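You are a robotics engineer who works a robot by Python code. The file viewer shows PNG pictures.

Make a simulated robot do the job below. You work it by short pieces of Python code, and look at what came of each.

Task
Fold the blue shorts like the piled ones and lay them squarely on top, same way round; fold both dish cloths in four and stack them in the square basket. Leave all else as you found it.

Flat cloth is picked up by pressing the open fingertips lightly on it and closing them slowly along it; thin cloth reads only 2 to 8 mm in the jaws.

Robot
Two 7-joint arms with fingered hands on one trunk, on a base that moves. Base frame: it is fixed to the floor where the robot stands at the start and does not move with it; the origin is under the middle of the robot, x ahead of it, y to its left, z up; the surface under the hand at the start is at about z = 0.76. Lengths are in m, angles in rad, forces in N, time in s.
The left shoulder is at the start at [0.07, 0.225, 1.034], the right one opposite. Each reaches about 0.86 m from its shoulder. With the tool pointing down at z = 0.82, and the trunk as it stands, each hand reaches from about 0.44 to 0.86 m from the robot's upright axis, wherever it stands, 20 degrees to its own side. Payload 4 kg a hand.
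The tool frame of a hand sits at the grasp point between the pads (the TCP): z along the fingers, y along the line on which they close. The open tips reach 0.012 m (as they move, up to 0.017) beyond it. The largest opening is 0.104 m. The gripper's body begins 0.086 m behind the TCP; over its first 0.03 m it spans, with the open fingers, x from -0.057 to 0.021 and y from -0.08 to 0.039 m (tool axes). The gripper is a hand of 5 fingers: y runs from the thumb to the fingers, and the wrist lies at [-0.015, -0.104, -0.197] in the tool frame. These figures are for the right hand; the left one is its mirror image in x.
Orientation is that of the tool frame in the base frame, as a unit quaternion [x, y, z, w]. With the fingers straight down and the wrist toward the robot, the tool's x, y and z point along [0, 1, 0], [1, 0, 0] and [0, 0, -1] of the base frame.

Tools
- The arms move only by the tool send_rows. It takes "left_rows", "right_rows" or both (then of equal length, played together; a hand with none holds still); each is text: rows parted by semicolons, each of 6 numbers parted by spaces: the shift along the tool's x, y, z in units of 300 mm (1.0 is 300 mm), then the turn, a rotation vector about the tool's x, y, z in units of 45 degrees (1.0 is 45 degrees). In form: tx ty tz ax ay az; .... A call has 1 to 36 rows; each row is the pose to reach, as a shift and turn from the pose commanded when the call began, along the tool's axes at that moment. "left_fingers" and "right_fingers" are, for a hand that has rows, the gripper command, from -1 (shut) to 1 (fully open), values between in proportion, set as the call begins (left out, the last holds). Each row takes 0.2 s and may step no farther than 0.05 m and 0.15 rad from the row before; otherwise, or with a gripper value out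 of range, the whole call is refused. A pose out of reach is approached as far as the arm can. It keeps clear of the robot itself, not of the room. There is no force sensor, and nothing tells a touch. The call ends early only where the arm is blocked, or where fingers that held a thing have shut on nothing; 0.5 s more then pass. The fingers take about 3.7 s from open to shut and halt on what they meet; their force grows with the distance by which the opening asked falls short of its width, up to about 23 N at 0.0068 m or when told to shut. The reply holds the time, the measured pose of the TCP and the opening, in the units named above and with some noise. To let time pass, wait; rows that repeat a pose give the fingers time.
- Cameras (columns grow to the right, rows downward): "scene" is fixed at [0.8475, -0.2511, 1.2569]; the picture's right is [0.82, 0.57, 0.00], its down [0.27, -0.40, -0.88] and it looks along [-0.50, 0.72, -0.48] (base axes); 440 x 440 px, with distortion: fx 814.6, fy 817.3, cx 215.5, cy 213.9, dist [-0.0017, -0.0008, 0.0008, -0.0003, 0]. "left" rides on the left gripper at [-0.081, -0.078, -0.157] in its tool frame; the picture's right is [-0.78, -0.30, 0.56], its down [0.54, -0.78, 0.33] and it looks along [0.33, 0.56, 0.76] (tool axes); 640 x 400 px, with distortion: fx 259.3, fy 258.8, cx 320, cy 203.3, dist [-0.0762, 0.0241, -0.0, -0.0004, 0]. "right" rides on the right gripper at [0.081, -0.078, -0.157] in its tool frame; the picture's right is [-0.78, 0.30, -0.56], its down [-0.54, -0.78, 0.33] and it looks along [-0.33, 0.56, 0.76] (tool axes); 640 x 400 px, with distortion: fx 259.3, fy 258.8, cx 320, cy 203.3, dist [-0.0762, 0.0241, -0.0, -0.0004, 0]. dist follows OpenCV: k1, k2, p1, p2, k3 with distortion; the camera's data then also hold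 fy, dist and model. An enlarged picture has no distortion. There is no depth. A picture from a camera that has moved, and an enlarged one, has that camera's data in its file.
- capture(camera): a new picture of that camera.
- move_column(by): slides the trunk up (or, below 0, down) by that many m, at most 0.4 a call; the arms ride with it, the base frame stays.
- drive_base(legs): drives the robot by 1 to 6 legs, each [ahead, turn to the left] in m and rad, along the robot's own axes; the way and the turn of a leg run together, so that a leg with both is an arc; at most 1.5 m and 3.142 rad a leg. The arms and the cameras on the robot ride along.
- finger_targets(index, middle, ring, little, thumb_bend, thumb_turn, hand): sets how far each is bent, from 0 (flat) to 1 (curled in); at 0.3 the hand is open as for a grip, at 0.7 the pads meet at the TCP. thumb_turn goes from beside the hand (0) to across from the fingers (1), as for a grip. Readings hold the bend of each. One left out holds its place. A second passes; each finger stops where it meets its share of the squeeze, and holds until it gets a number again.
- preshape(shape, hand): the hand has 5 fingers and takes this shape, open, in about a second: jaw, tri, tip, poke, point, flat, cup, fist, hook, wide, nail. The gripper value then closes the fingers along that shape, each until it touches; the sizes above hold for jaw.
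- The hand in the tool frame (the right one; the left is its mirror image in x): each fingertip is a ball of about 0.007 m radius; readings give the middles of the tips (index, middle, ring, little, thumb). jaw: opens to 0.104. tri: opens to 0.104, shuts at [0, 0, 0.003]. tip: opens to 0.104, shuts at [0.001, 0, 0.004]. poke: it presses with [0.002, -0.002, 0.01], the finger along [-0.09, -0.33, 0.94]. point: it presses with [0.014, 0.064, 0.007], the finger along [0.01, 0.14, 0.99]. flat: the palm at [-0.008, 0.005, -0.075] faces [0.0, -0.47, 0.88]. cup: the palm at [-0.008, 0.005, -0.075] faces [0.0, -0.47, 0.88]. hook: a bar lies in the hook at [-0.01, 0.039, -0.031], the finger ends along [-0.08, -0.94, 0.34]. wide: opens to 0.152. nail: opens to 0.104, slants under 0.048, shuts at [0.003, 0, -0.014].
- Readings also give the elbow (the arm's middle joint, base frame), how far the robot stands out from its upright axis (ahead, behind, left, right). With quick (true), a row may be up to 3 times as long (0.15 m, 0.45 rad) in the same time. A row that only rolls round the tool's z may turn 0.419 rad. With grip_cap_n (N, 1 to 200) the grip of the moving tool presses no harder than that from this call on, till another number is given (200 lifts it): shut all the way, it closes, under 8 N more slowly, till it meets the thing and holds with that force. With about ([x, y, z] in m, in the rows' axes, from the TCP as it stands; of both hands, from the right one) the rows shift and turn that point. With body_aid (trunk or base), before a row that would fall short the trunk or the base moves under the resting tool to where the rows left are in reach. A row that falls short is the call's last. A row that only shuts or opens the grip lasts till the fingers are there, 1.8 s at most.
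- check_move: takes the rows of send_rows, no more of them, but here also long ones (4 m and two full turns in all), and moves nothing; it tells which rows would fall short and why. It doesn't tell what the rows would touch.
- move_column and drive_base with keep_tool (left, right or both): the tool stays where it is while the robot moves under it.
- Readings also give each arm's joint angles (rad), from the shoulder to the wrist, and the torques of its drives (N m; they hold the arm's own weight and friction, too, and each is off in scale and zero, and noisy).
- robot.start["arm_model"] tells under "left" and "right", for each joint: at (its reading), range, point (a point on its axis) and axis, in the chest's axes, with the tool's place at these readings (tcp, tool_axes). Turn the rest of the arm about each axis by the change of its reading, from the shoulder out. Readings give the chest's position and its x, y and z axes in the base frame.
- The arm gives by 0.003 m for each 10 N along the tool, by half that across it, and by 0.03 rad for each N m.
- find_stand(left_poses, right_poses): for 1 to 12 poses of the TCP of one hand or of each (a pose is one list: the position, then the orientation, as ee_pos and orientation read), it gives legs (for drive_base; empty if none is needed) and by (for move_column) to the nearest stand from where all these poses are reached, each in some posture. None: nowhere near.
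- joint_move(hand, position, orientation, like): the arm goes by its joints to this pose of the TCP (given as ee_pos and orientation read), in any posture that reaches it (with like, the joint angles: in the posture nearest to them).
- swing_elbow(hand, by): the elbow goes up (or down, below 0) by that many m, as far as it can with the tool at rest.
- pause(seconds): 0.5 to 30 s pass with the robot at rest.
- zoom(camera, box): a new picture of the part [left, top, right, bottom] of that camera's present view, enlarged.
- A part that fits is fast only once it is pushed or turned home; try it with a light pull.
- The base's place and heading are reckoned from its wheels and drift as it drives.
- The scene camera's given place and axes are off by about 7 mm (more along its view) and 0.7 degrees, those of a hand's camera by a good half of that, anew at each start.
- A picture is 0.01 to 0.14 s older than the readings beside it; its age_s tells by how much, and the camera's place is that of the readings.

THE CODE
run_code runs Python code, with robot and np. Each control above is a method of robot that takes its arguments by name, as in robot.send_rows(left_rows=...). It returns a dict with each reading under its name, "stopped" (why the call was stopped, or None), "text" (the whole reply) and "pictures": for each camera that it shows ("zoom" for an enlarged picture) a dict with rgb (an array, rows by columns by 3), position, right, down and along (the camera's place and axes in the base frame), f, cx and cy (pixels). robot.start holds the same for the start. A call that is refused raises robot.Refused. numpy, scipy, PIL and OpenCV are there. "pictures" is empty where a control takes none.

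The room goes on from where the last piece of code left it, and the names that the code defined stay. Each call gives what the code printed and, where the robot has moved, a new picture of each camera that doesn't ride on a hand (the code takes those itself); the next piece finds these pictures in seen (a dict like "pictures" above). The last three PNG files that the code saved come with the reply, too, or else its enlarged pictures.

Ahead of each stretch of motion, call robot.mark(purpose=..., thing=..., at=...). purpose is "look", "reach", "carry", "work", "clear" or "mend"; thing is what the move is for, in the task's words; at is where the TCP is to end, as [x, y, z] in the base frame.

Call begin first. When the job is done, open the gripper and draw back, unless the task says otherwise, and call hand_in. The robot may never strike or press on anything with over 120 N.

Request:
begin()

```text
The code runs in /workdir/runs/start0.
t: 0.0
left_ee_pos: [0.371, 0.3978, 0.9665]
left_orientation: [0.707, 0.707, 0.0, 0.0]
left_grip_width: 0.1037
left_shape: jaw
left_bend: [0.3, 0.3, 0.3, 0.3, 0.3, 0.97]
left_fingertips: [[-0.0063, 0.0577, 0.0025], [0.0105, 0.0591, 0.0046], [0.0278, 0.0607, 0.0007], [0.043, 0.0565, -0.0185], [0.0001, -0.0589, 0.002]]
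left_joint angles: [0.023, 1.262, 0.726, 2.292, 1.431, -1.792, 0.511]
left_joint torques: [5.01, 12.58, 4.18, -0.9, -0.4, 0.55, 0.03]
left_elbow: [0.087, 0.543, 0.947]
right_ee_pos: [0.5503, 0.0056, 0.9674]
right_orientation: [0.707, 0.707, 0.0, 0.0]
right_grip_width: 0.1037
right_shape: jaw
right_bend: [0.3, 0.3, 0.3, 0.3, 0.3, 0.97]
right_fingertips: [[0.0061, 0.0584, 0.0031], [-0.0113, 0.0588, 0.0037], [-0.0274, 0.0589, 0.0007], [-0.0429, 0.0578, -0.0189], [0.0, -0.0591, 0.0021]]
right_joint angles: [1.653, 0.284, -1.264, 1.7, -2.096, 1.749, -1.859]
right_joint torques: [23.9, -1.18, 7.55, -1.36, -0.74, -0.15, 0.08]
right_elbow: [0.391, -0.299, 1.066]
trunk travel left (down, up): [-0.529, 0.411]
robot x, y, heading: [-0.0004, -0.0035, 0.0]
stands out: [0.63, 0.27, 0.62, 0.36]
chest position: [0.0002, 0.0002, 1.0336]
chest axes: [[1.0, 0.0, -0.0001], [0.0, 1.0, -0.0002], [0.0001, 0.0002, 1.0]]
at 0 s; pictures: scene
```

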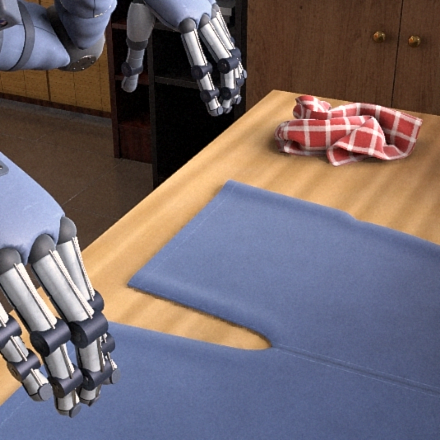

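```python
from PIL import Image
import json
print(robot.start.keys())
print(robot.start['arm_model'])
def save(p,name,scale=1):
    im=Image.fromarray(np.asarray(p['rgb']).astype(np.uint8))
    if scale!=1: im=im.resize((int(im.width*scale),int(im.height*scale)),Image.LANCZOS)
    im.save(name)
P={}
for c in ['left','right','scene']:
    r=robot.capture(camera=c)
    p=r['pictures'][c]; P[c]=p
    print(c,{k:v for k,v in p.items() if k!='rgb'})
    save(p,c+'.png',2)
```

```text
dict_keys(['stopped', 'text', 't', 'left_ee_pos', 'left_orientation', 'left_grip_width', 'left_shape', 'left_bend', 'left_fingertips', 'left_joint angles', 'left_joint torques', 'left_elbow', 'right_ee_pos', 'right_orientation', 'right_grip_width', 'right_shape', 'right_bend', 'right_fingertips', 'right_joint angles', 'right_joint torques', 'right_elbow', 'trunk travel left (down, up)', 'robot x, y, heading', 'stands out', 'chest position', 'chest axes', 'pictures', 'arm_model'])
{'left': {'at': [0.02321, 1.26257, 0.72518, 2.29092, 1.43204, -1.7928, 0.51051], 'range': [[-1.15192, 2.96706], [-0.40143, 2.56563], [-2.56563, 2.56563], [0.03491, 2.51327], [-2.86234, 2.86234], [-2.00713, 2.00713], [-3.00197, 3.00197]], 'point': [[0.0698, 0.1548, 0.0001], [0.0698, 0.2248, 0.0001], [0.0706, 0.3192, -0.0299], [0.0869, 0.5433, -0.0869], [0.1509, 0.5129, -0.0147], [0.2661, 0.4123, 0.1304], [0.2992, 0.4124, 0.0865]], 'axis': [[0.0, -1.0, -0.0002], [0.9997, 0.0, 0.0234], [-0.0071, -0.9529, 0.3031], [0.6798, -0.2269, -0.6974], [-0.5466, 0.4772, -0.6881], [-0.3902, -0.8722, -0.2949], [-0.6024, -0.0004, 0.7982]], 'slides': [False, False, False, False, False, False, False], 'tcp': [0.3707, 0.3974, -0.0668], 'tool_axes': [[0.0002, 1.0, 0.0006], [1.0, -0.0002, 0.0008], [0.0008, 0.0006, -1.0]]}, 'right': {'at': [1.65335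, 0.28379, -1.26397, 1.70082, -2.09579, 1.74952, -1.85808], 'range': [[-1.15192, 2.96706], [-0.40143, 2.56563], [-2.56563, 2.56563], [0.03491, 2.51327], [-2.86234, 2.86234], [-2.00713, 2.00713], [-3.00197, 3.00197]], 'point': [[0.0698, -0.1552, 0.0], [0.0698, -0.2252, 0.0], [0.1646, -0.2529, 0.0079], [0.3904, -0.2993, 0.0326], [0.4214, -0.2088, 0.0658], [0.4456, -0.0099, 0.1312], [0.4787, -0.0099, 0.0873]], 'axis': [[0.0, -1.0, -0.0002], [0.0826, 0.0002, -0.9966], [0.9567, -0.2799, 0.0792], [-0.163, -0.2902, 0.943], [0.115, 0.9437, 0.3103], [-0.7663, 0.283, -0.5768], [0.6016, 0.0009, -0.7988]], 'slides': [False, False, False, False, False, False, False], 'tcp': [0.55, 0.0053, -0.066], 'tool_axes': [[-0.0008, 1.0, 0.0005], [1.0, 0.0008, -0.0002], [-0.0002, 0.0005, -1.0]]}}
left {'position': array([0.2928, 0.3158, 1.1231]), 'right': array([-0.2954, -0.7767, -0.5562]), 'down': array([-0.7765,  0.5344, -0.334 ]), 'along': array([ 0.5567,  0.3332, -0.761 ]), 'f': 259.3, 'cx': 320.0, 'cy': 203.3, 'fy': 258.8, 'dist': array([-0.0762,  0.0241, -0.    , -0.0004,  0.    ]), 'model': 'radial', 'age_s': 0.097}
right {'position': array([0.4727, 0.0868, 1.1239]), 'right': array([ 0.2966, -0.7751,  0.5579]), 'down': array([-0.7763, -0.536 , -0.3319]), 'along': array([ 0.5563, -0.3347, -0.7607]), 'f': 259.3, 'cx': 320.0, 'cy': 203.3, 'fy': 258.8, 'dist': array([-0.0762,  0.0241, -0.    , -0.0004,  0.    ]), 'model': 'radial', 'age_s': 0.092}
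scene {'position': array([ 0.8475, -0.2511,  1.2569]), 'right': array([0.8236, 0.5672, 0.    ]), 'down': array([ 0.273 , -0.3964, -0.8765]), 'along': array([-0.4972,  0.7219, -0.4813]), 'f': 814.6, 'cx': 215.5, 'cy': 213.9, 'fy': 817.3, 'dist': array([-0.0017, -0.0008,  0.0008, -0.0003,  0.    ]), 'model': 'radial', 'age_s': 0.082}
at 0 s; pictures: left.png, right.png, scene.png
```

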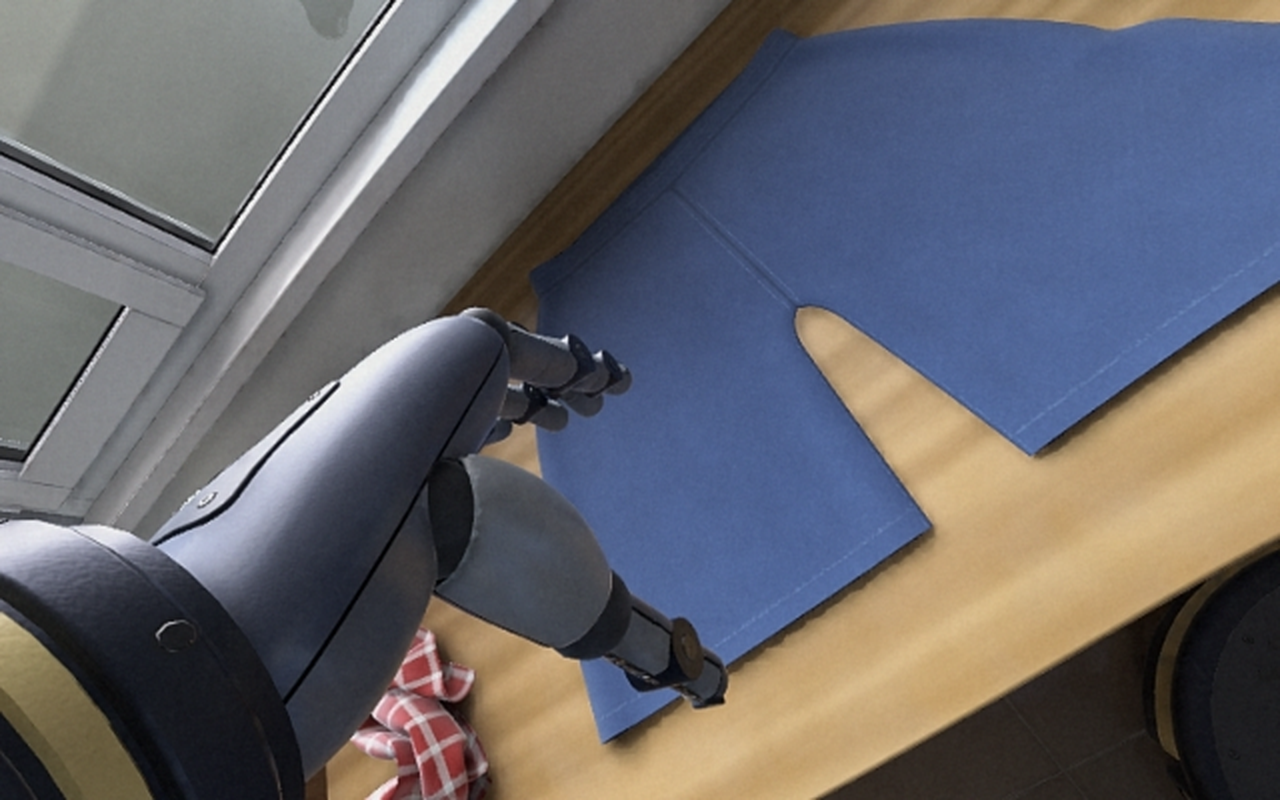

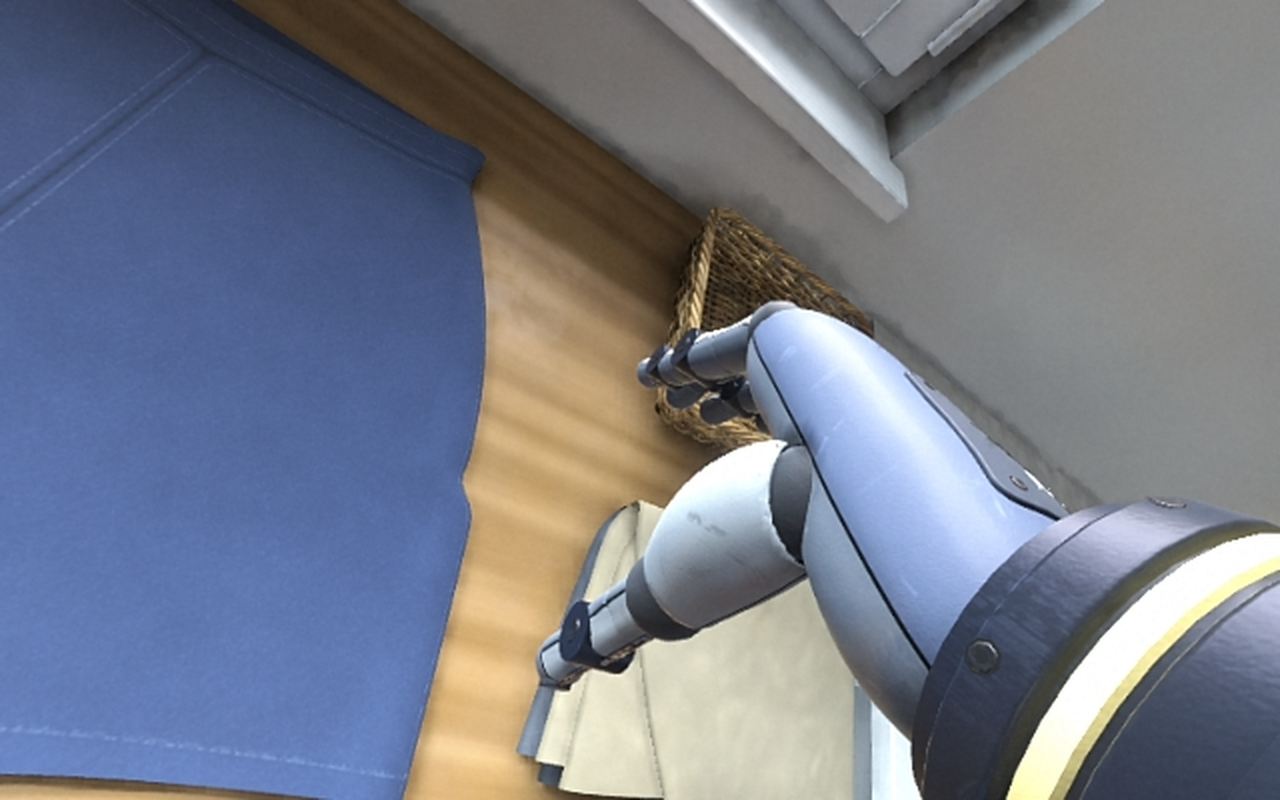

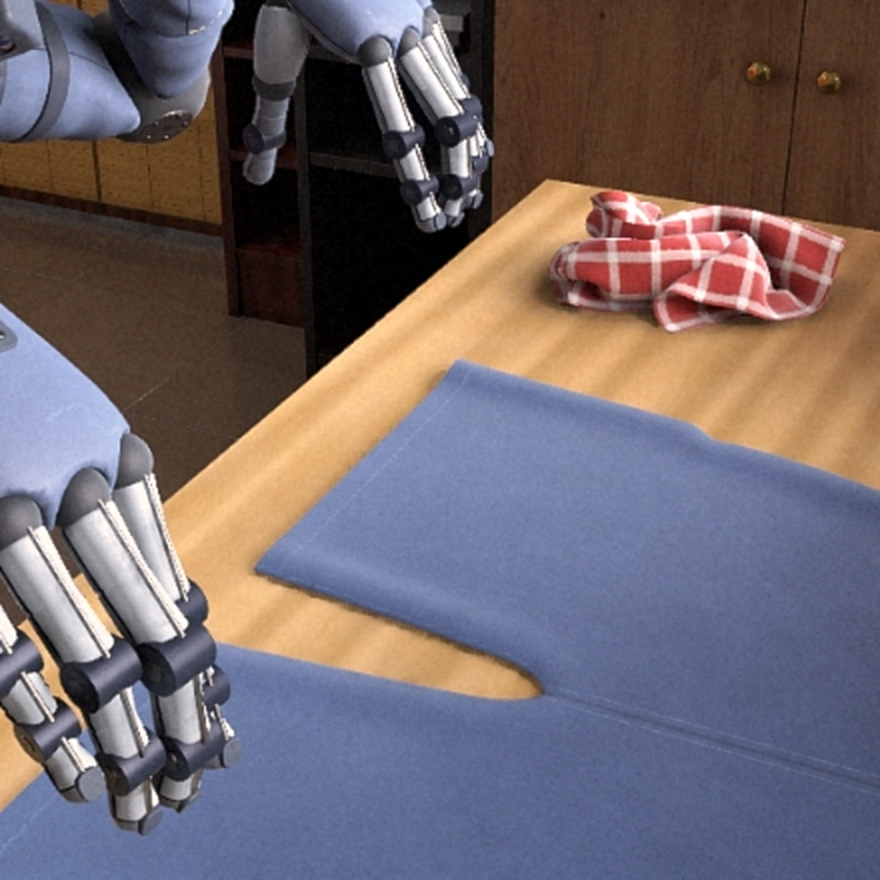

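```python
import cv2
from PIL import ImageDraw
from scipy.spatial.transform import Rotation as Rot
def Kd(p):
    K=np.array([[p['f'],0,p['cx']],[0,p.get('fy',p['f']),p['cy']],[0,0,1.]])
    return K,np.array(p.get('dist',np.zeros(5)),float)
def camR(p): return np.array([p['right'],p['down'],p['along']],float)
def proj(p,X):
    X=np.atleast_2d(np.array(X,float)); c=(X-np.array(p['position']))@camR(p).T
    K,d=Kd(p); z=c[:,2]; x=c[:,0]/z; y=c[:,1]/z; r2=x*x+y*y
    k=1+d[0]*r2+d[1]*r2**2+d[4]*r2**3
    xd=x*k+2*d[2]*x*y+d[3]*(r2+2*x*x); yd=y*k+d[2]*(r2+2*y*y)+2*d[3]*x*y
    uv=np.stack([K[0,0]*xd+K[0,2],K[1,1]*yd+K[1,2]],1); uv[z<=0.01]=-1e4
    return uv
def ray(p,u,v):
    K,d=Kd(p); n=cv2.undistortPointsIter(np.array([[[u,v]]],float),K,d,None,None,(3,100,1e-9))[0,0]
    r=camR(p).T@np.array([n[0],n[1],1.]); return r/np.linalg.norm(r)
def bp(p,u,v,z=0.76):
    r=ray(p,u,v); o=np.array(p['position']); return o+r*(z-o[2])/r[2]
def tri(*obs):
    A=np.zeros((3,3));b=np.zeros(3)
    for p,u,v in obs:
        r=ray(p,u,v);M=np.eye(3)-np.outer(r,r);A+=M;b+=M@np.array(p['position'])
    X=np.linalg.solve(A,b)
    return X,[np.linalg.norm(np.cross(X-np.array(p['position']),ray(p,u,v))) for p,u,v in obs]
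def ortho(p,name=None,xr=(0.15,1.0),yr=(-0.9,0.9),z=0.76,s=800,grid=0.1):
    # up = +x, left = +y
    H=int((xr[1]-xr[0])*s);W=int((yr[1]-yr[0])*s)
    xs=xr[1]-(np.arange(H)+.5)/s; ys=yr[1]-(np.arange(W)+.5)/s
    X,Y=np.meshgrid(xs,ys,indexing='ij')
    uv=proj(p,np.stack([X.ravel(),Y.ravel(),np.full(X.size,z)],1)).reshape(H,W,2).astype(np.float32)
    im=cv2.remap(np.asarray(p['rgb']).astype(np.uint8),uv[...,0],uv[...,1],cv2.INTER_CUBIC)
    I=Image.fromarray(im); d=ImageDraw.Draw(I,'RGBA')
    if grid:
        for x in np.arange(np.ceil(xr[0]/grid)*grid,xr[1],grid):
            v=(xr[1]-x)*s; d.line([(0,v),(W,v)],fill=(255,255,0,70)); d.text((2,v),'%.2f'%x,fill=(0,255,0))
        for y in np.arange(np.ceil(yr[0]/grid)*grid,yr[1],grid):
            u=(yr[1]-y)*s; d.line([(u,0),(u,H)],fill=(255,255,0,70)); d.text((u+2,2),'%.2f'%y,fill=(0,255,0))
    if name: I.save(name)
    return I
for c in P: ortho(P[c],'o_'+c+'.png')
L,R_,S=P['left'],P['right'],P['scene']
print('crotch',tri((L,800/2,307/2),(S,543/2,692/2)))
print('left leg inner',tri((L,932/2,526/2),(S,256/2,570/2)))
print('left leg outer',tri((L,604/2,741/2),(S,459/2,361/2)))
print('waist right',tri((L,778/2,29/2),(R_,484/2,156/2)))
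print('waist mid',tri((L,673/2,188/2),(R_,206/2,52/2)))
print('notch',tri((L,1113/2,29/2),(R_,464/2,480/2)))
```

```text
crotch (array([0.53825514, 0.30538544, 0.76714935]), [np.float64(0.007473355851618028), np.float64(0.007473355851618117)])
left leg inner (array([0.35069238, 0.31374264, 0.75990843]), [np.float64(0.007367566531339971), np.float64(0.007367566531340082)])
left leg outer (array([0.30931677, 0.57947443, 0.7729404 ]), [np.float64(0.01136142210101296), np.float64(0.011361422101012942)])
waist right (array([0.85911277, 0.16335793, 0.77282889]), [np.float64(0.0015168846790634496), np.float64(0.0015168846790634852)])
waist mid (array([0.77239017, 0.34667642, 0.76566576]), [np.float64(0.0026398406845911902), np.float64(0.002639840684591348)])
notch (array([0.59179712, 0.03332992, 0.76963427]), [np.float64(0.0031358093675208773), np.float64(0.0031358093675208313)])
at 0 s; pictures: o_left.png, o_right.png, o_scene.png
```

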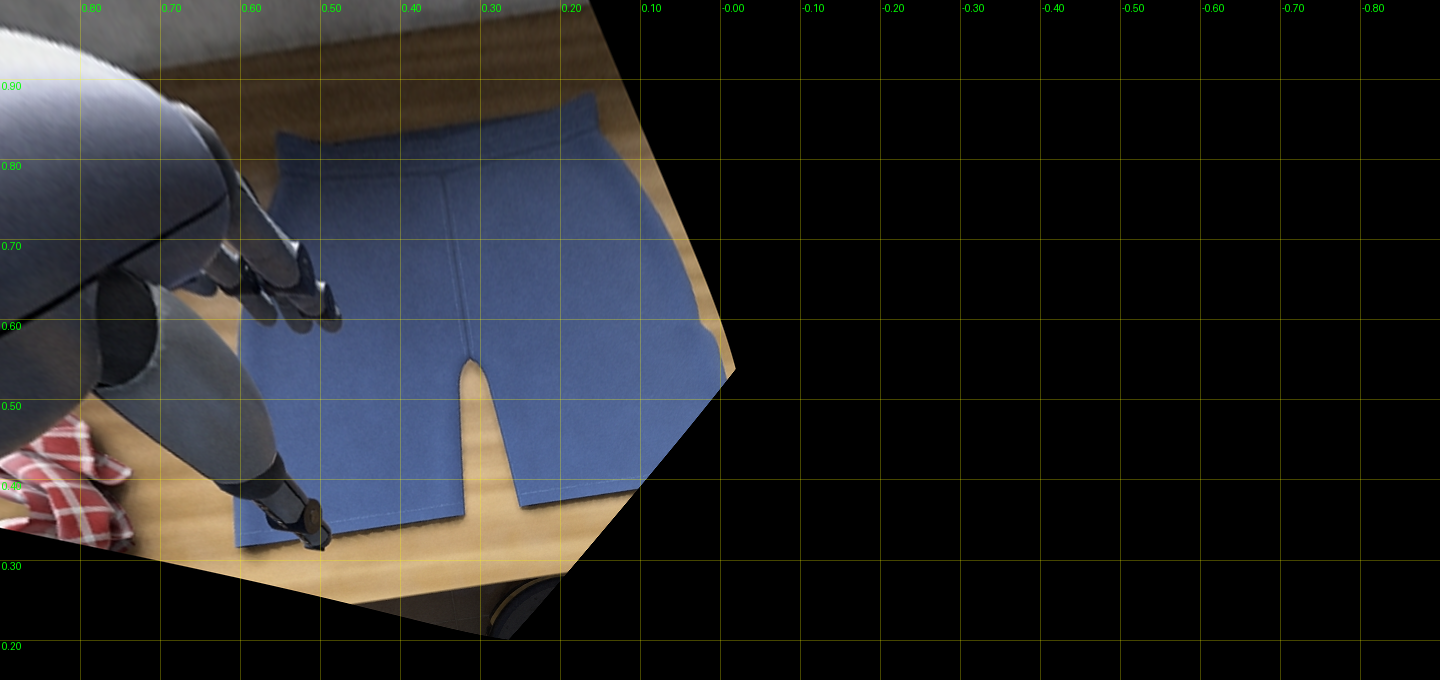

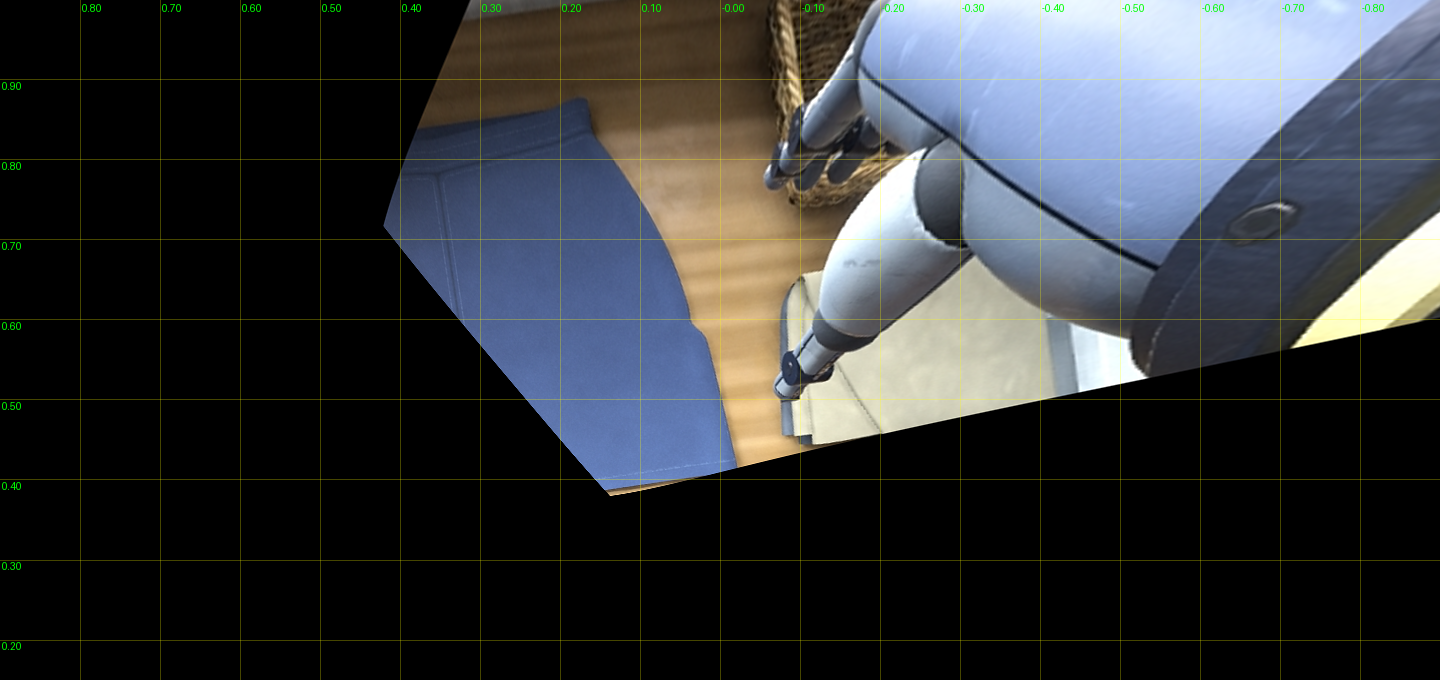

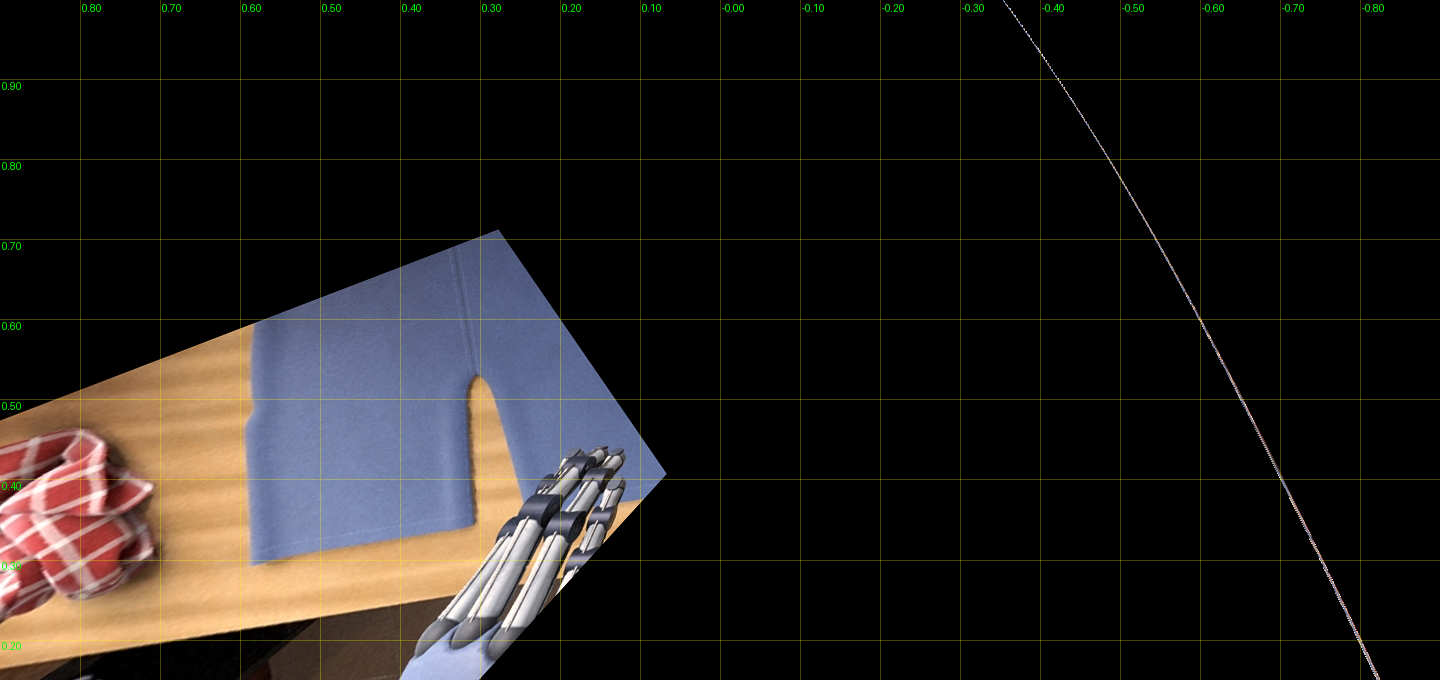

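```python
z1=robot.zoom(camera='right',box=[240,230,440,400])['pictures']['zoom']; save(z1,'z1.png')
print({k:v for k,v in z1.items() if k!='rgb'}, z1['rgb'].shape)
z2=robot.zoom(camera='scene',box=[260,60,440,200])['pictures']['zoom']; save(z2,'z2.png')
z3=robot.zoom(camera='right',box=[300,80,480,240])['pictures']['zoom']; save(z3,'z3.png')
print(z2['rgb'].shape)
```

```text
{'position': array([0.4727, 0.0868, 1.1239]), 'right': array([ 0.2966, -0.7751,  0.5579]), 'down': array([-0.7763, -0.536 , -0.3319]), 'along': array([ 0.5563, -0.3347, -0.7607]), 'f': 570.5, 'cx': 272.9, 'cy': -59.1, 'age_s': 0.092} (397, 640, 3)
(440, 440, 3)
at 0 s; pictures: z1.png, z2.png, z3.png
```

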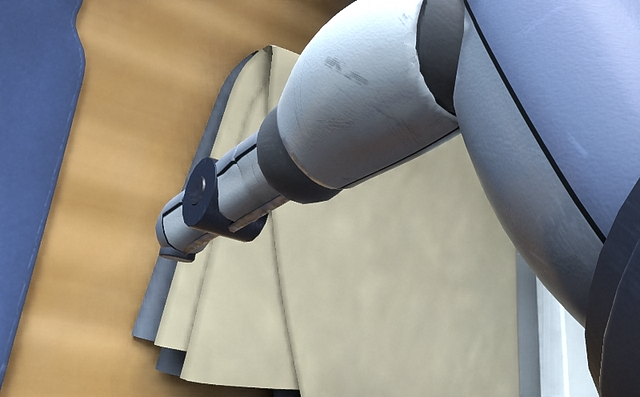

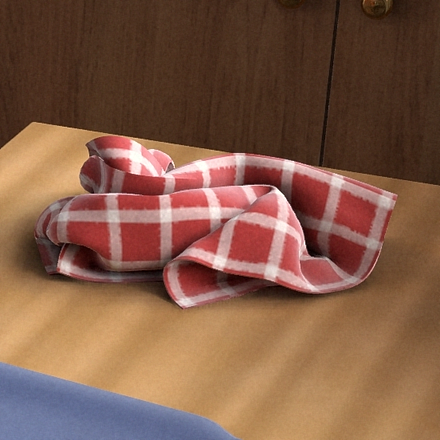

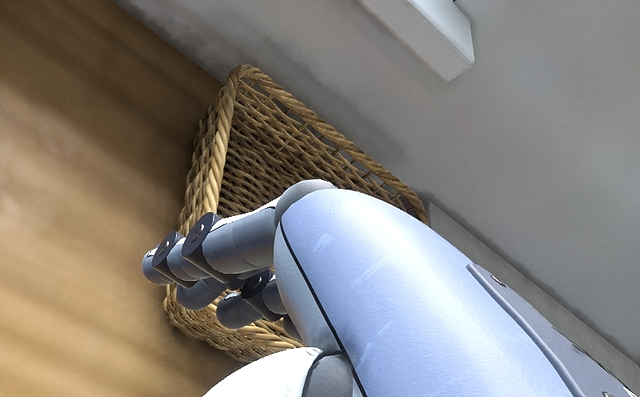

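```python
from scipy.spatial.transform import Slerp
np.set_printoptions(precision=4,suppress=True,linewidth=160)
R0=np.array([[0,1,0],[1,0,0],[0,0,-1.]]).T
def Rz(d): return Rot.from_euler('z',d,degrees=True).as_matrix()
def ori(yaw=0,pitch=0,roll=0):
    # yaw: heading of tool y (deg, left +); pitch: + = fingers swing forward (along tool y); roll: + = fingers swing to the left of the heading
    return Rz(yaw)@Rot.from_euler('x',roll,degrees=True).as_matrix()@Rot.from_euler('y',-pitch,degrees=True).as_matrix()@R0
last=robot.start
cmd={}
def meas(h,r=None):
    r=r or last
    return np.array(r[h+'_ee_pos'],float),Rot.from_quat(r[h+'_orientation']).as_matrix()
def sync(hs=('left','right')):
    for h in hs: cmd[h]=meas(h)
sync()
def rowstr(h,poses,base=None):
    p0,Q0=base or cmd[h]; out=[]
    for p,Q in poses:
        t=Q0.T@(np.array(p)-p0)/0.3; a=Rot.from_matrix(Q0.T@Q).as_rotvec()/(np.pi/4)
        out.append(' '.join('%.5f'%v for v in list(t)+list(a)))
    return '; '.join(out)
def ang(A,B): return np.linalg.norm(Rot.from_matrix(A.T@B).as_rotvec())
def dense(start,wps,rnd=0.03):
    pts=[start]+[(np.array(p,float),Q) for p,Q in wps]
    Ps=[];Qs=[]
    for (a,A),(b,B) in zip(pts[:-1],pts[1:]):
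        n=max(2,int(max(np.linalg.norm(b-a),ang(A,B)/3)/0.001))
        t=np.arange(n)/n
        Ps.append(a+t[:,None]*(b-a)); Qs.append(Slerp([0,1],Rot.from_matrix([A,B]))(t).as_quat())
    Ps=np.vstack(Ps+[pts[-1][0][None]]); Qs=np.vstack(Qs+[Rot.from_matrix(pts[-1][1]).as_quat()[None]])
    for i in range(1,len(Qs)):
        if Qs[i]@Qs[i-1]<0: Qs[i]*=-1
    k=int(rnd/0.001)
    if k>0 and len(wps)>1:
        P2=Ps.copy();Q2=Qs.copy();N=len(Ps)
        for i in range(N):
            w=min(k,i,N-1-i); P2[i]=Ps[i-w:i+w+1].mean(0); Q2[i]=Qs[i-w:i+w+1].mean(0)
        Ps,Qs=P2,Q2/np.linalg.norm(Q2,axis=1)[:,None]
    Rr=Rot.from_quat(Qs)
    ds=np.maximum(np.linalg.norm(np.diff(Ps,axis=0),axis=1),(Rr[:-1].inv()*Rr[1:]).magnitude()/3)+1e-9
    return Ps,Rr,np.concatenate([[0],np.cumsum(ds)])
def ease(n):
    v=np.minimum(1,np.minimum((np.arange(n)+1)/2.0,(n-np.arange(n))/3.0)); return np.cumsum(v)/v.sum()
def plan(paths,step=0.042,rnd=0.03,n=None,starts=None):
    D={h:dense((starts or cmd)[h],w,rnd) for h,w in paths.items()}
    Lm=max(d[2][-1] for d in D.values())
    if n is None:
        n=1
        while np.diff(np.concatenate([[0],ease(n)])).max()*Lm>step: n+=1
    out={}
    for h,(Ps,Rr,s) in D.items():
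        ss=np.clip(ease(n)*s[-1],0,s[-1])
        pp=np.stack([np.interp(ss,s,Ps[:,i]) for i in range(3)],1); qq=Slerp(s,Rr)(ss).as_matrix()
        out[h]=list(zip(pp,qq))
    return out
def status():
    for h in ('left','right'):
        p,Q=meas(h); print(h,p,'err mm',np.round((p-cmd[h][0])*1000,1),'ang %.3f'%ang(Q,cmd[h][1]),'w',last[h+'_grip_width'],'q',last[h+'_joint angles'],'elb',last[h+'_elbow'])
    print('t',last['t'],'base',last['robot x, y, heading'],'chest',last['chest position'],'stopped',last['stopped'])
def play(pl,lf=None,rf=None,quiet=False,**kw):
    global last
    n=len(next(iter(pl.values())))
    k=int(np.ceil(n/36)); m=int(np.ceil(n/k))
    for i in range(0,n,m):
        a={h+'_rows':rowstr(h,pl[h][i:i+m]) for h in pl}
        if i==0:
            if lf is not None: a['left_fingers']=lf
            if rf is not None: a['right_fingers']=rf
        last=robot.send_rows(**a,**kw)
        for h in pl: cmd[h]=pl[h][i:i+m][-1]
        if last['stopped']:
            print('STOPPED',last['stopped']); status(); sync(list(pl)); return False
    if not quiet: status()
    return True
def go(left=None,right=None,lf=None,rf=None,step=0.042,rnd=0.03,n=None,quiet=False,**kw):
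    paths={h:w for h,w in (('left',left),('right',right)) if w}
    return play(plan(paths,step,rnd,n),lf,rf,quiet,**kw)
def check(left=None,right=None,rnd=0.03):
    paths={h:w for h,w in (('left',left),('right',right)) if w}
    pl=plan(paths,0.042,rnd); n=len(next(iter(pl.values())))
    if n>36: pl=plan(paths,rnd=rnd,n=36)
    r=robot.check_move(**{h+'_rows':rowstr(h,pl[h]) for h in pl}); print(r['text'][:900]); return r
def cap(c,name=None,scale=2):
    p=robot.capture(camera=c)['pictures'][c]
    if name: save(p,name,scale)
    return p
def zoom(c,box,name=None,scale=1):
    p=robot.zoom(camera=c,box=[int(b) for b in box])['pictures']['zoom']
    if name: save(p,name,scale)
    return p
# camera in tool frame
CT={}
for h in ('left','right'):
    p,Q=meas(h,robot.start); c=P[h]
    CT[h]=(Q.T@(c['position']-p),camR(c)@Q)
def vcam(h,p,Q):
    c=dict(P[h]); c['position']=np.array(p)+Q@CT[h][0]; M=CT[h][1]@Q.T
    c['right'],c['down'],c['along']=M; return c
ortho(vcam('right',[0.5,-0.48,1.15],ori(-5,-5,-12)),'v1.png',xr=(0.1,1.2),yr=(-1.2,0.4),s=500)
check(right=[([0.5,-0.48,1.15],ori(-5,-5,-12))])
print(last['text'])
```

```text
every row is in reach
right fingertips at the last pose, as now bent (base frame): [[0.558, -0.481, 1.141], [0.557, -0.498, 1.143], [0.556, -0.514, 1.151], [0.555, -0.524, 1.173], [0.442, -0.475, 1.153]]
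t: 0.0
left_ee_pos: [0.371, 0.3978, 0.9665]
left_orientation: [0.707, 0.707, 0.0, 0.0]
left_grip_width: 0.1037
left_shape: jaw
left_bend: [0.3, 0.3, 0.3, 0.3, 0.3, 0.97]
left_fingertips: [[-0.0063, 0.0577, 0.0025], [0.0105, 0.0591, 0.0046], [0.0278, 0.0607, 0.0007], [0.043, 0.0565, -0.0185], [0.0001, -0.0589, 0.002]]
left_joint angles: [0.023, 1.262, 0.726, 2.292, 1.431, -1.792, 0.511]
left_joint torques: [5.01, 12.58, 4.18, -0.9, -0.4, 0.55, 0.03]
left_elbow: [0.087, 0.543, 0.947]
right_ee_pos: [0.5503, 0.0056, 0.9674]
right_orientation: [0.707, 0.707, 0.0, 0.0]
right_grip_width: 0.1037
right_shape: jaw
right_bend: [0.3, 0.3, 0.3, 0.3, 0.3, 0.97]
right_fingertips: [[0.0061, 0.0584, 0.0031], [-0.0113, 0.0588, 0.0037], [-0.0274, 0.0589, 0.0007], [-0.0429, 0.0578, -0.0189], [0.0, -0.0591, 0.0021]]
right_joint angles: [1.653, 0.284, -1.264, 1.7, -2.096, 1.749, -1.859]
right_joint torques: [23.9, -1.18, 7.55, -1.36, -0.74, -0.15, 0.08]
right_elbow: [0.391, -0.299, 1.066]
trunk travel left (down, up): [-0.529, 0.411]
robot x, y, heading: [-0.0004, -0.0035, 0.0]
stands out: [0.63, 0.27, 0.62, 0.36]
chest position: [0.0002, 0.0002, 1.0336]
chest axes: [[1.0, 0.0, -0.0001], [0.0, 1.0, -0.0002], [0.0001, 0.0002, 1.0]]
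at 0 s; pictures: scene, v1.png
```

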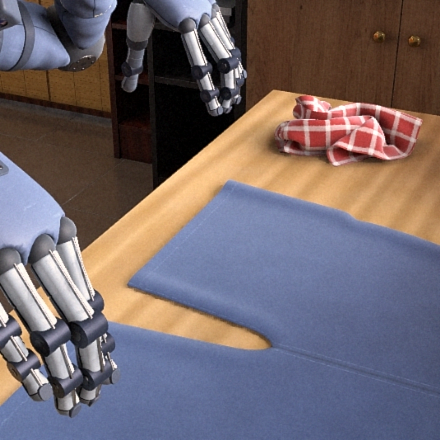

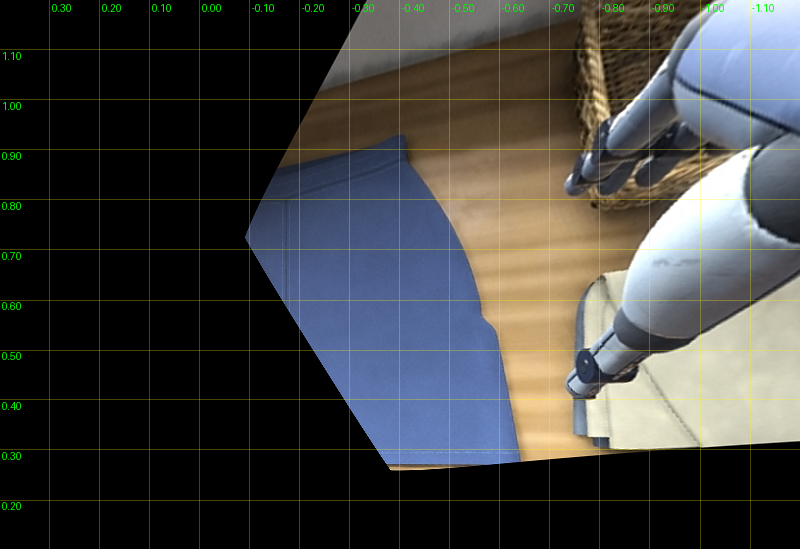

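```python
robot.mark(purpose='look',thing='piled shorts, basket and second dish cloth',at=[0.48,-0.42,1.17])
go(right=[([0.48,-0.42,1.17],ori(0,-6,-6))])
A1=cap('right','a.png'); ortho(A1,'b.png',xr=(0.2,1.2),yr=(-1.1,0.3),s=900)
```

```text
left [0.3708 0.3977 0.9666] err mm [-0.2 -0.1  0.1] ang 0.000 w 0.1037 q [0.023, 1.262, 0.724, 2.29, 1.431, -1.792, 0.51] elb [0.087, 0.543, 0.946]
right [ 0.4795 -0.4204  1.1694] err mm [-0.5 -0.4 -0.6] ang 0.006 w 0.1037 q [2.285, 1.065, -1.429, 1.426, -1.611, 1.899, -2.848] elb [0.202, -0.5041, 1.152]
t 3.1 base [-0.0004, -0.0035, 0.0] chest [-0.0002, -0.0, 1.0334] stopped None
at 3 s; pictures: scene, a.png, b.png
```

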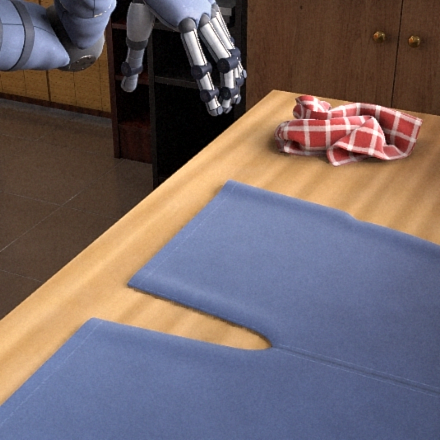

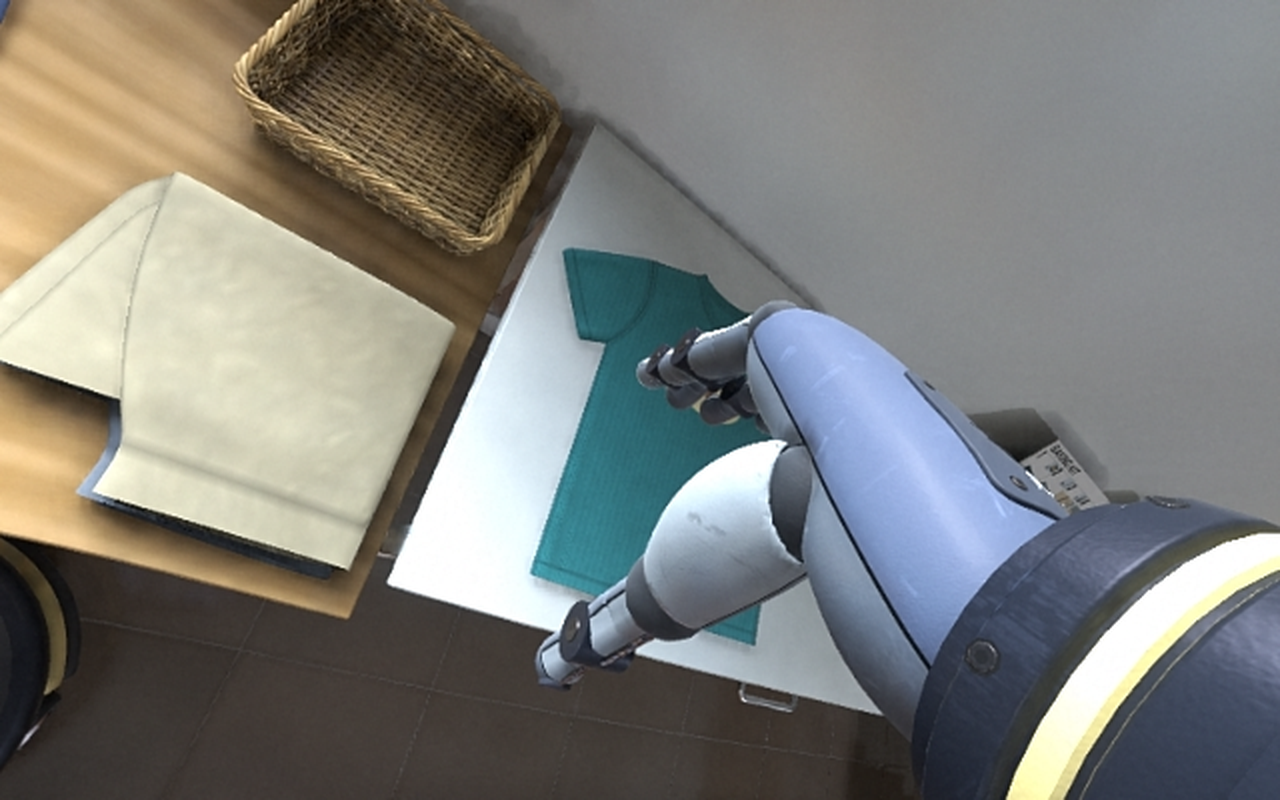

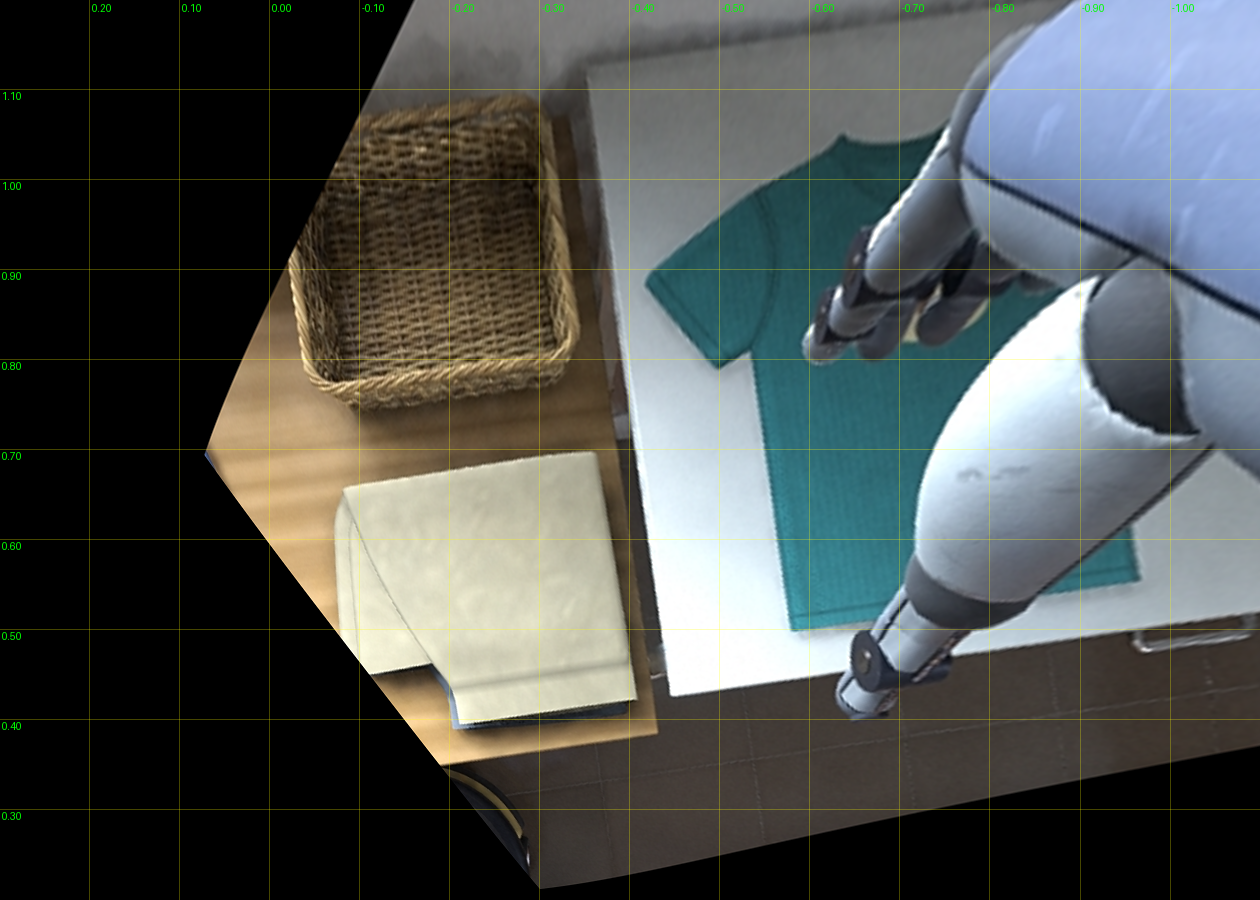

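```python
Z1=zoom('right',[0,70,240,310],'z1.png',2)
Z2=zoom('right',[0,160,110,270],'z2.png',2)
Z3=zoom('right',[90,200,230,310],'z3.png',2)
```

```text
at 3 s; pictures: z1.png, z2.png, z3.png
```

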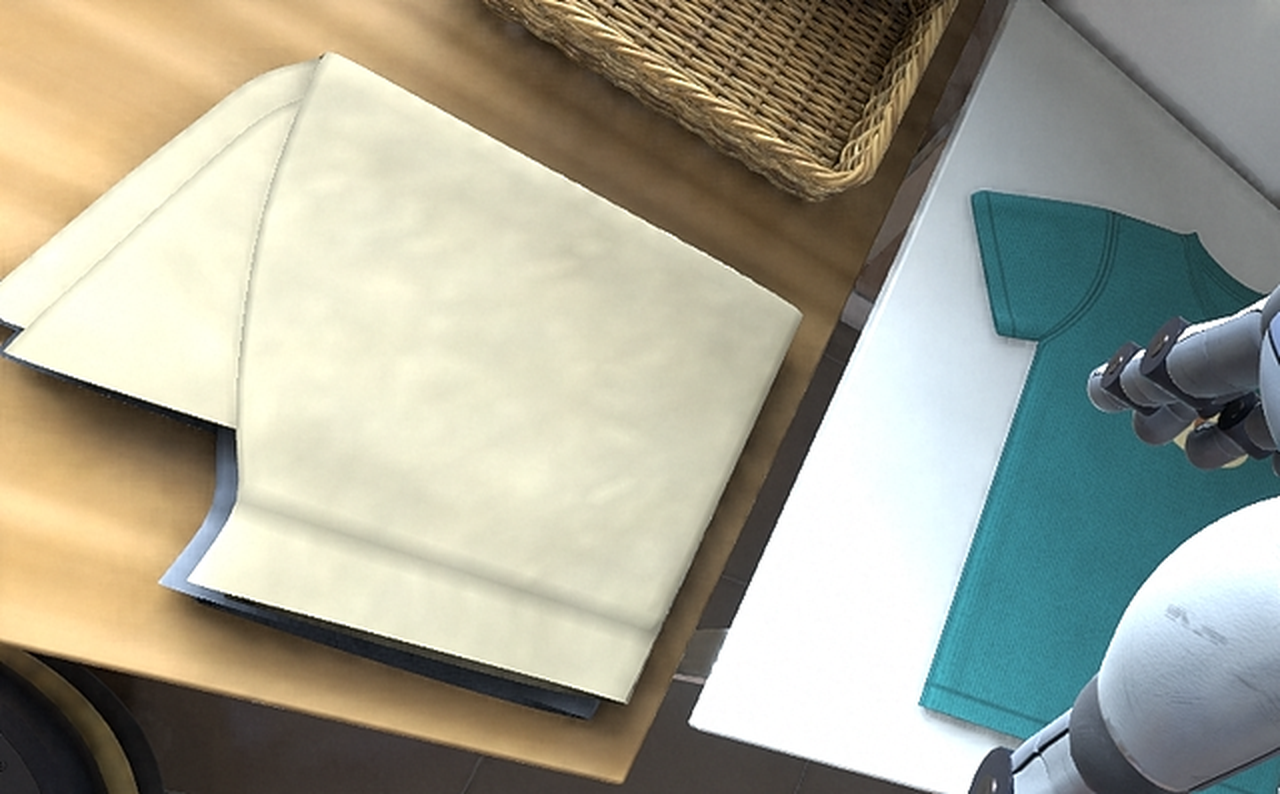

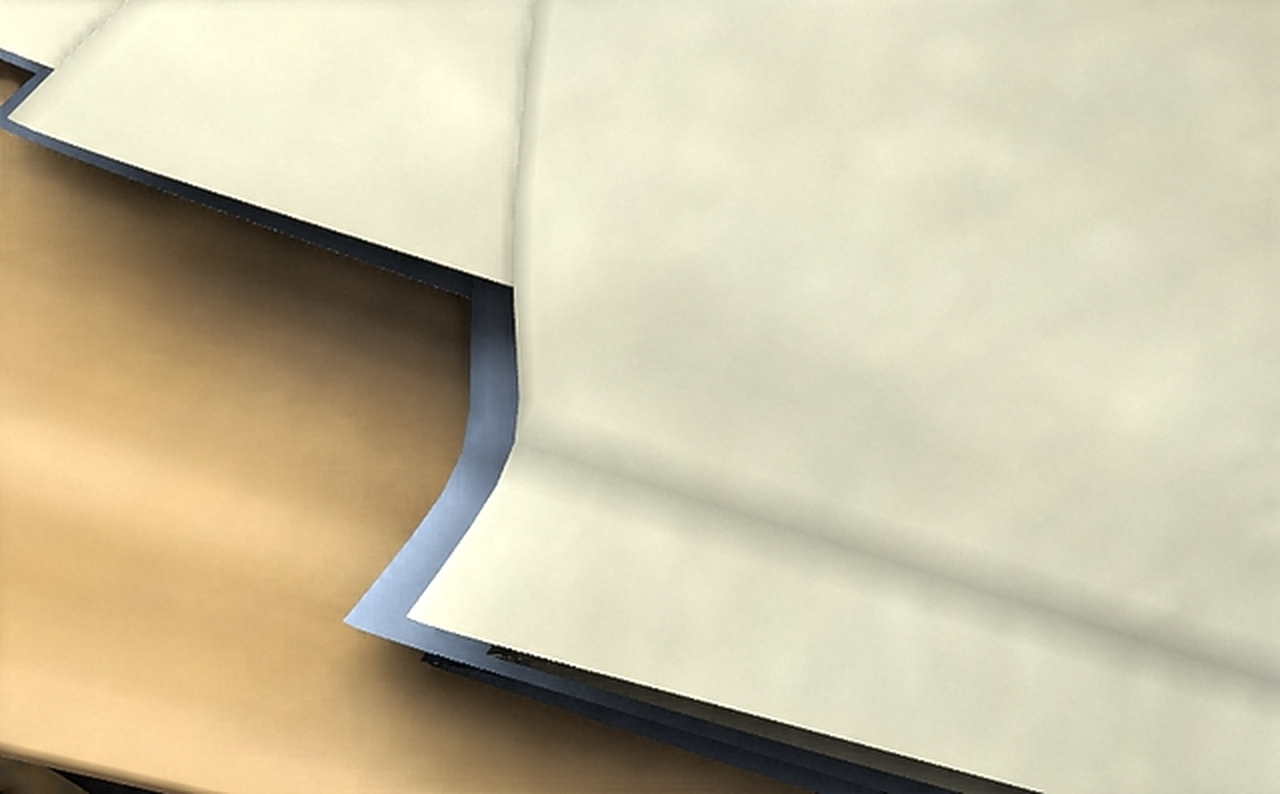

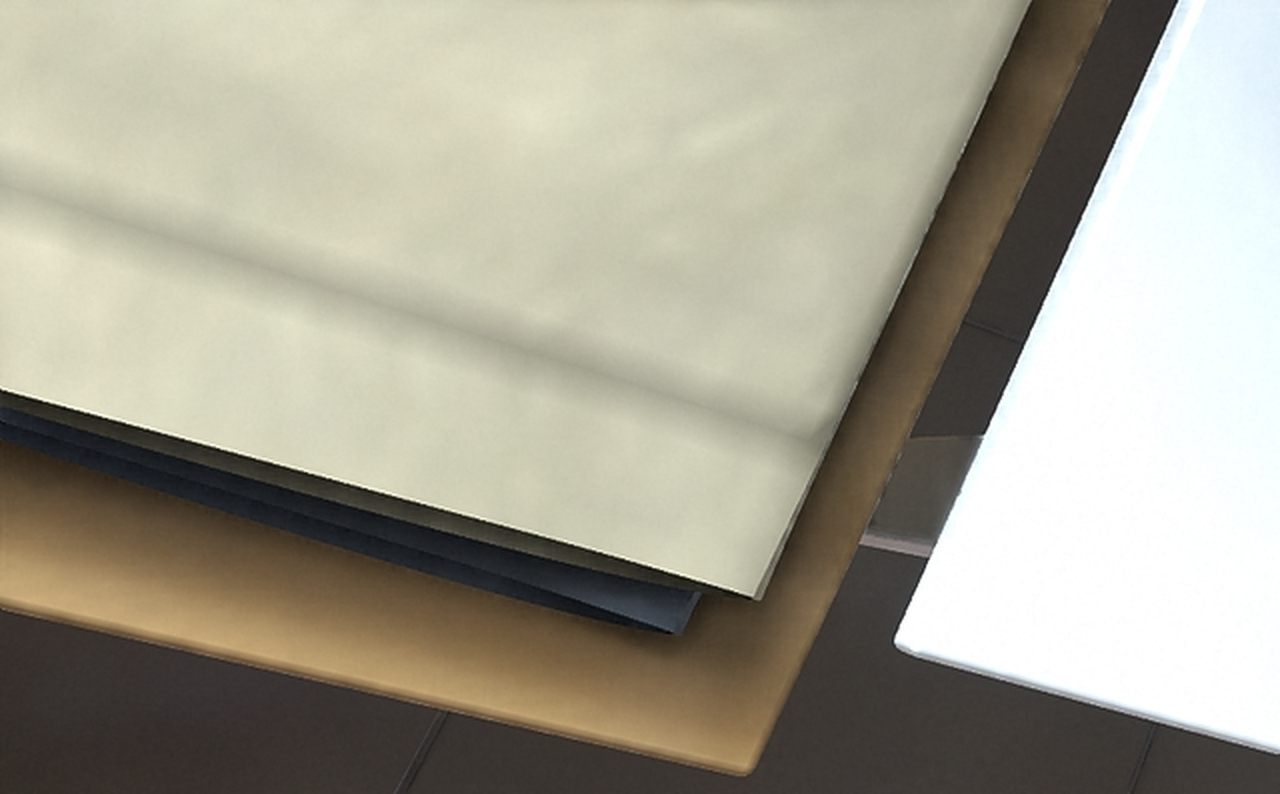

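```python
Z4=zoom('right',[300,160,410,250],'z1.png',1.5)
Z5=zoom('right',[470,180,600,280],'z2.png',1.5)
Z6=zoom('left',[100,280,300,400],'z3.png',1.5)
```

```text
at 3 s; pictures: z1.png, z2.png, z3.png
```

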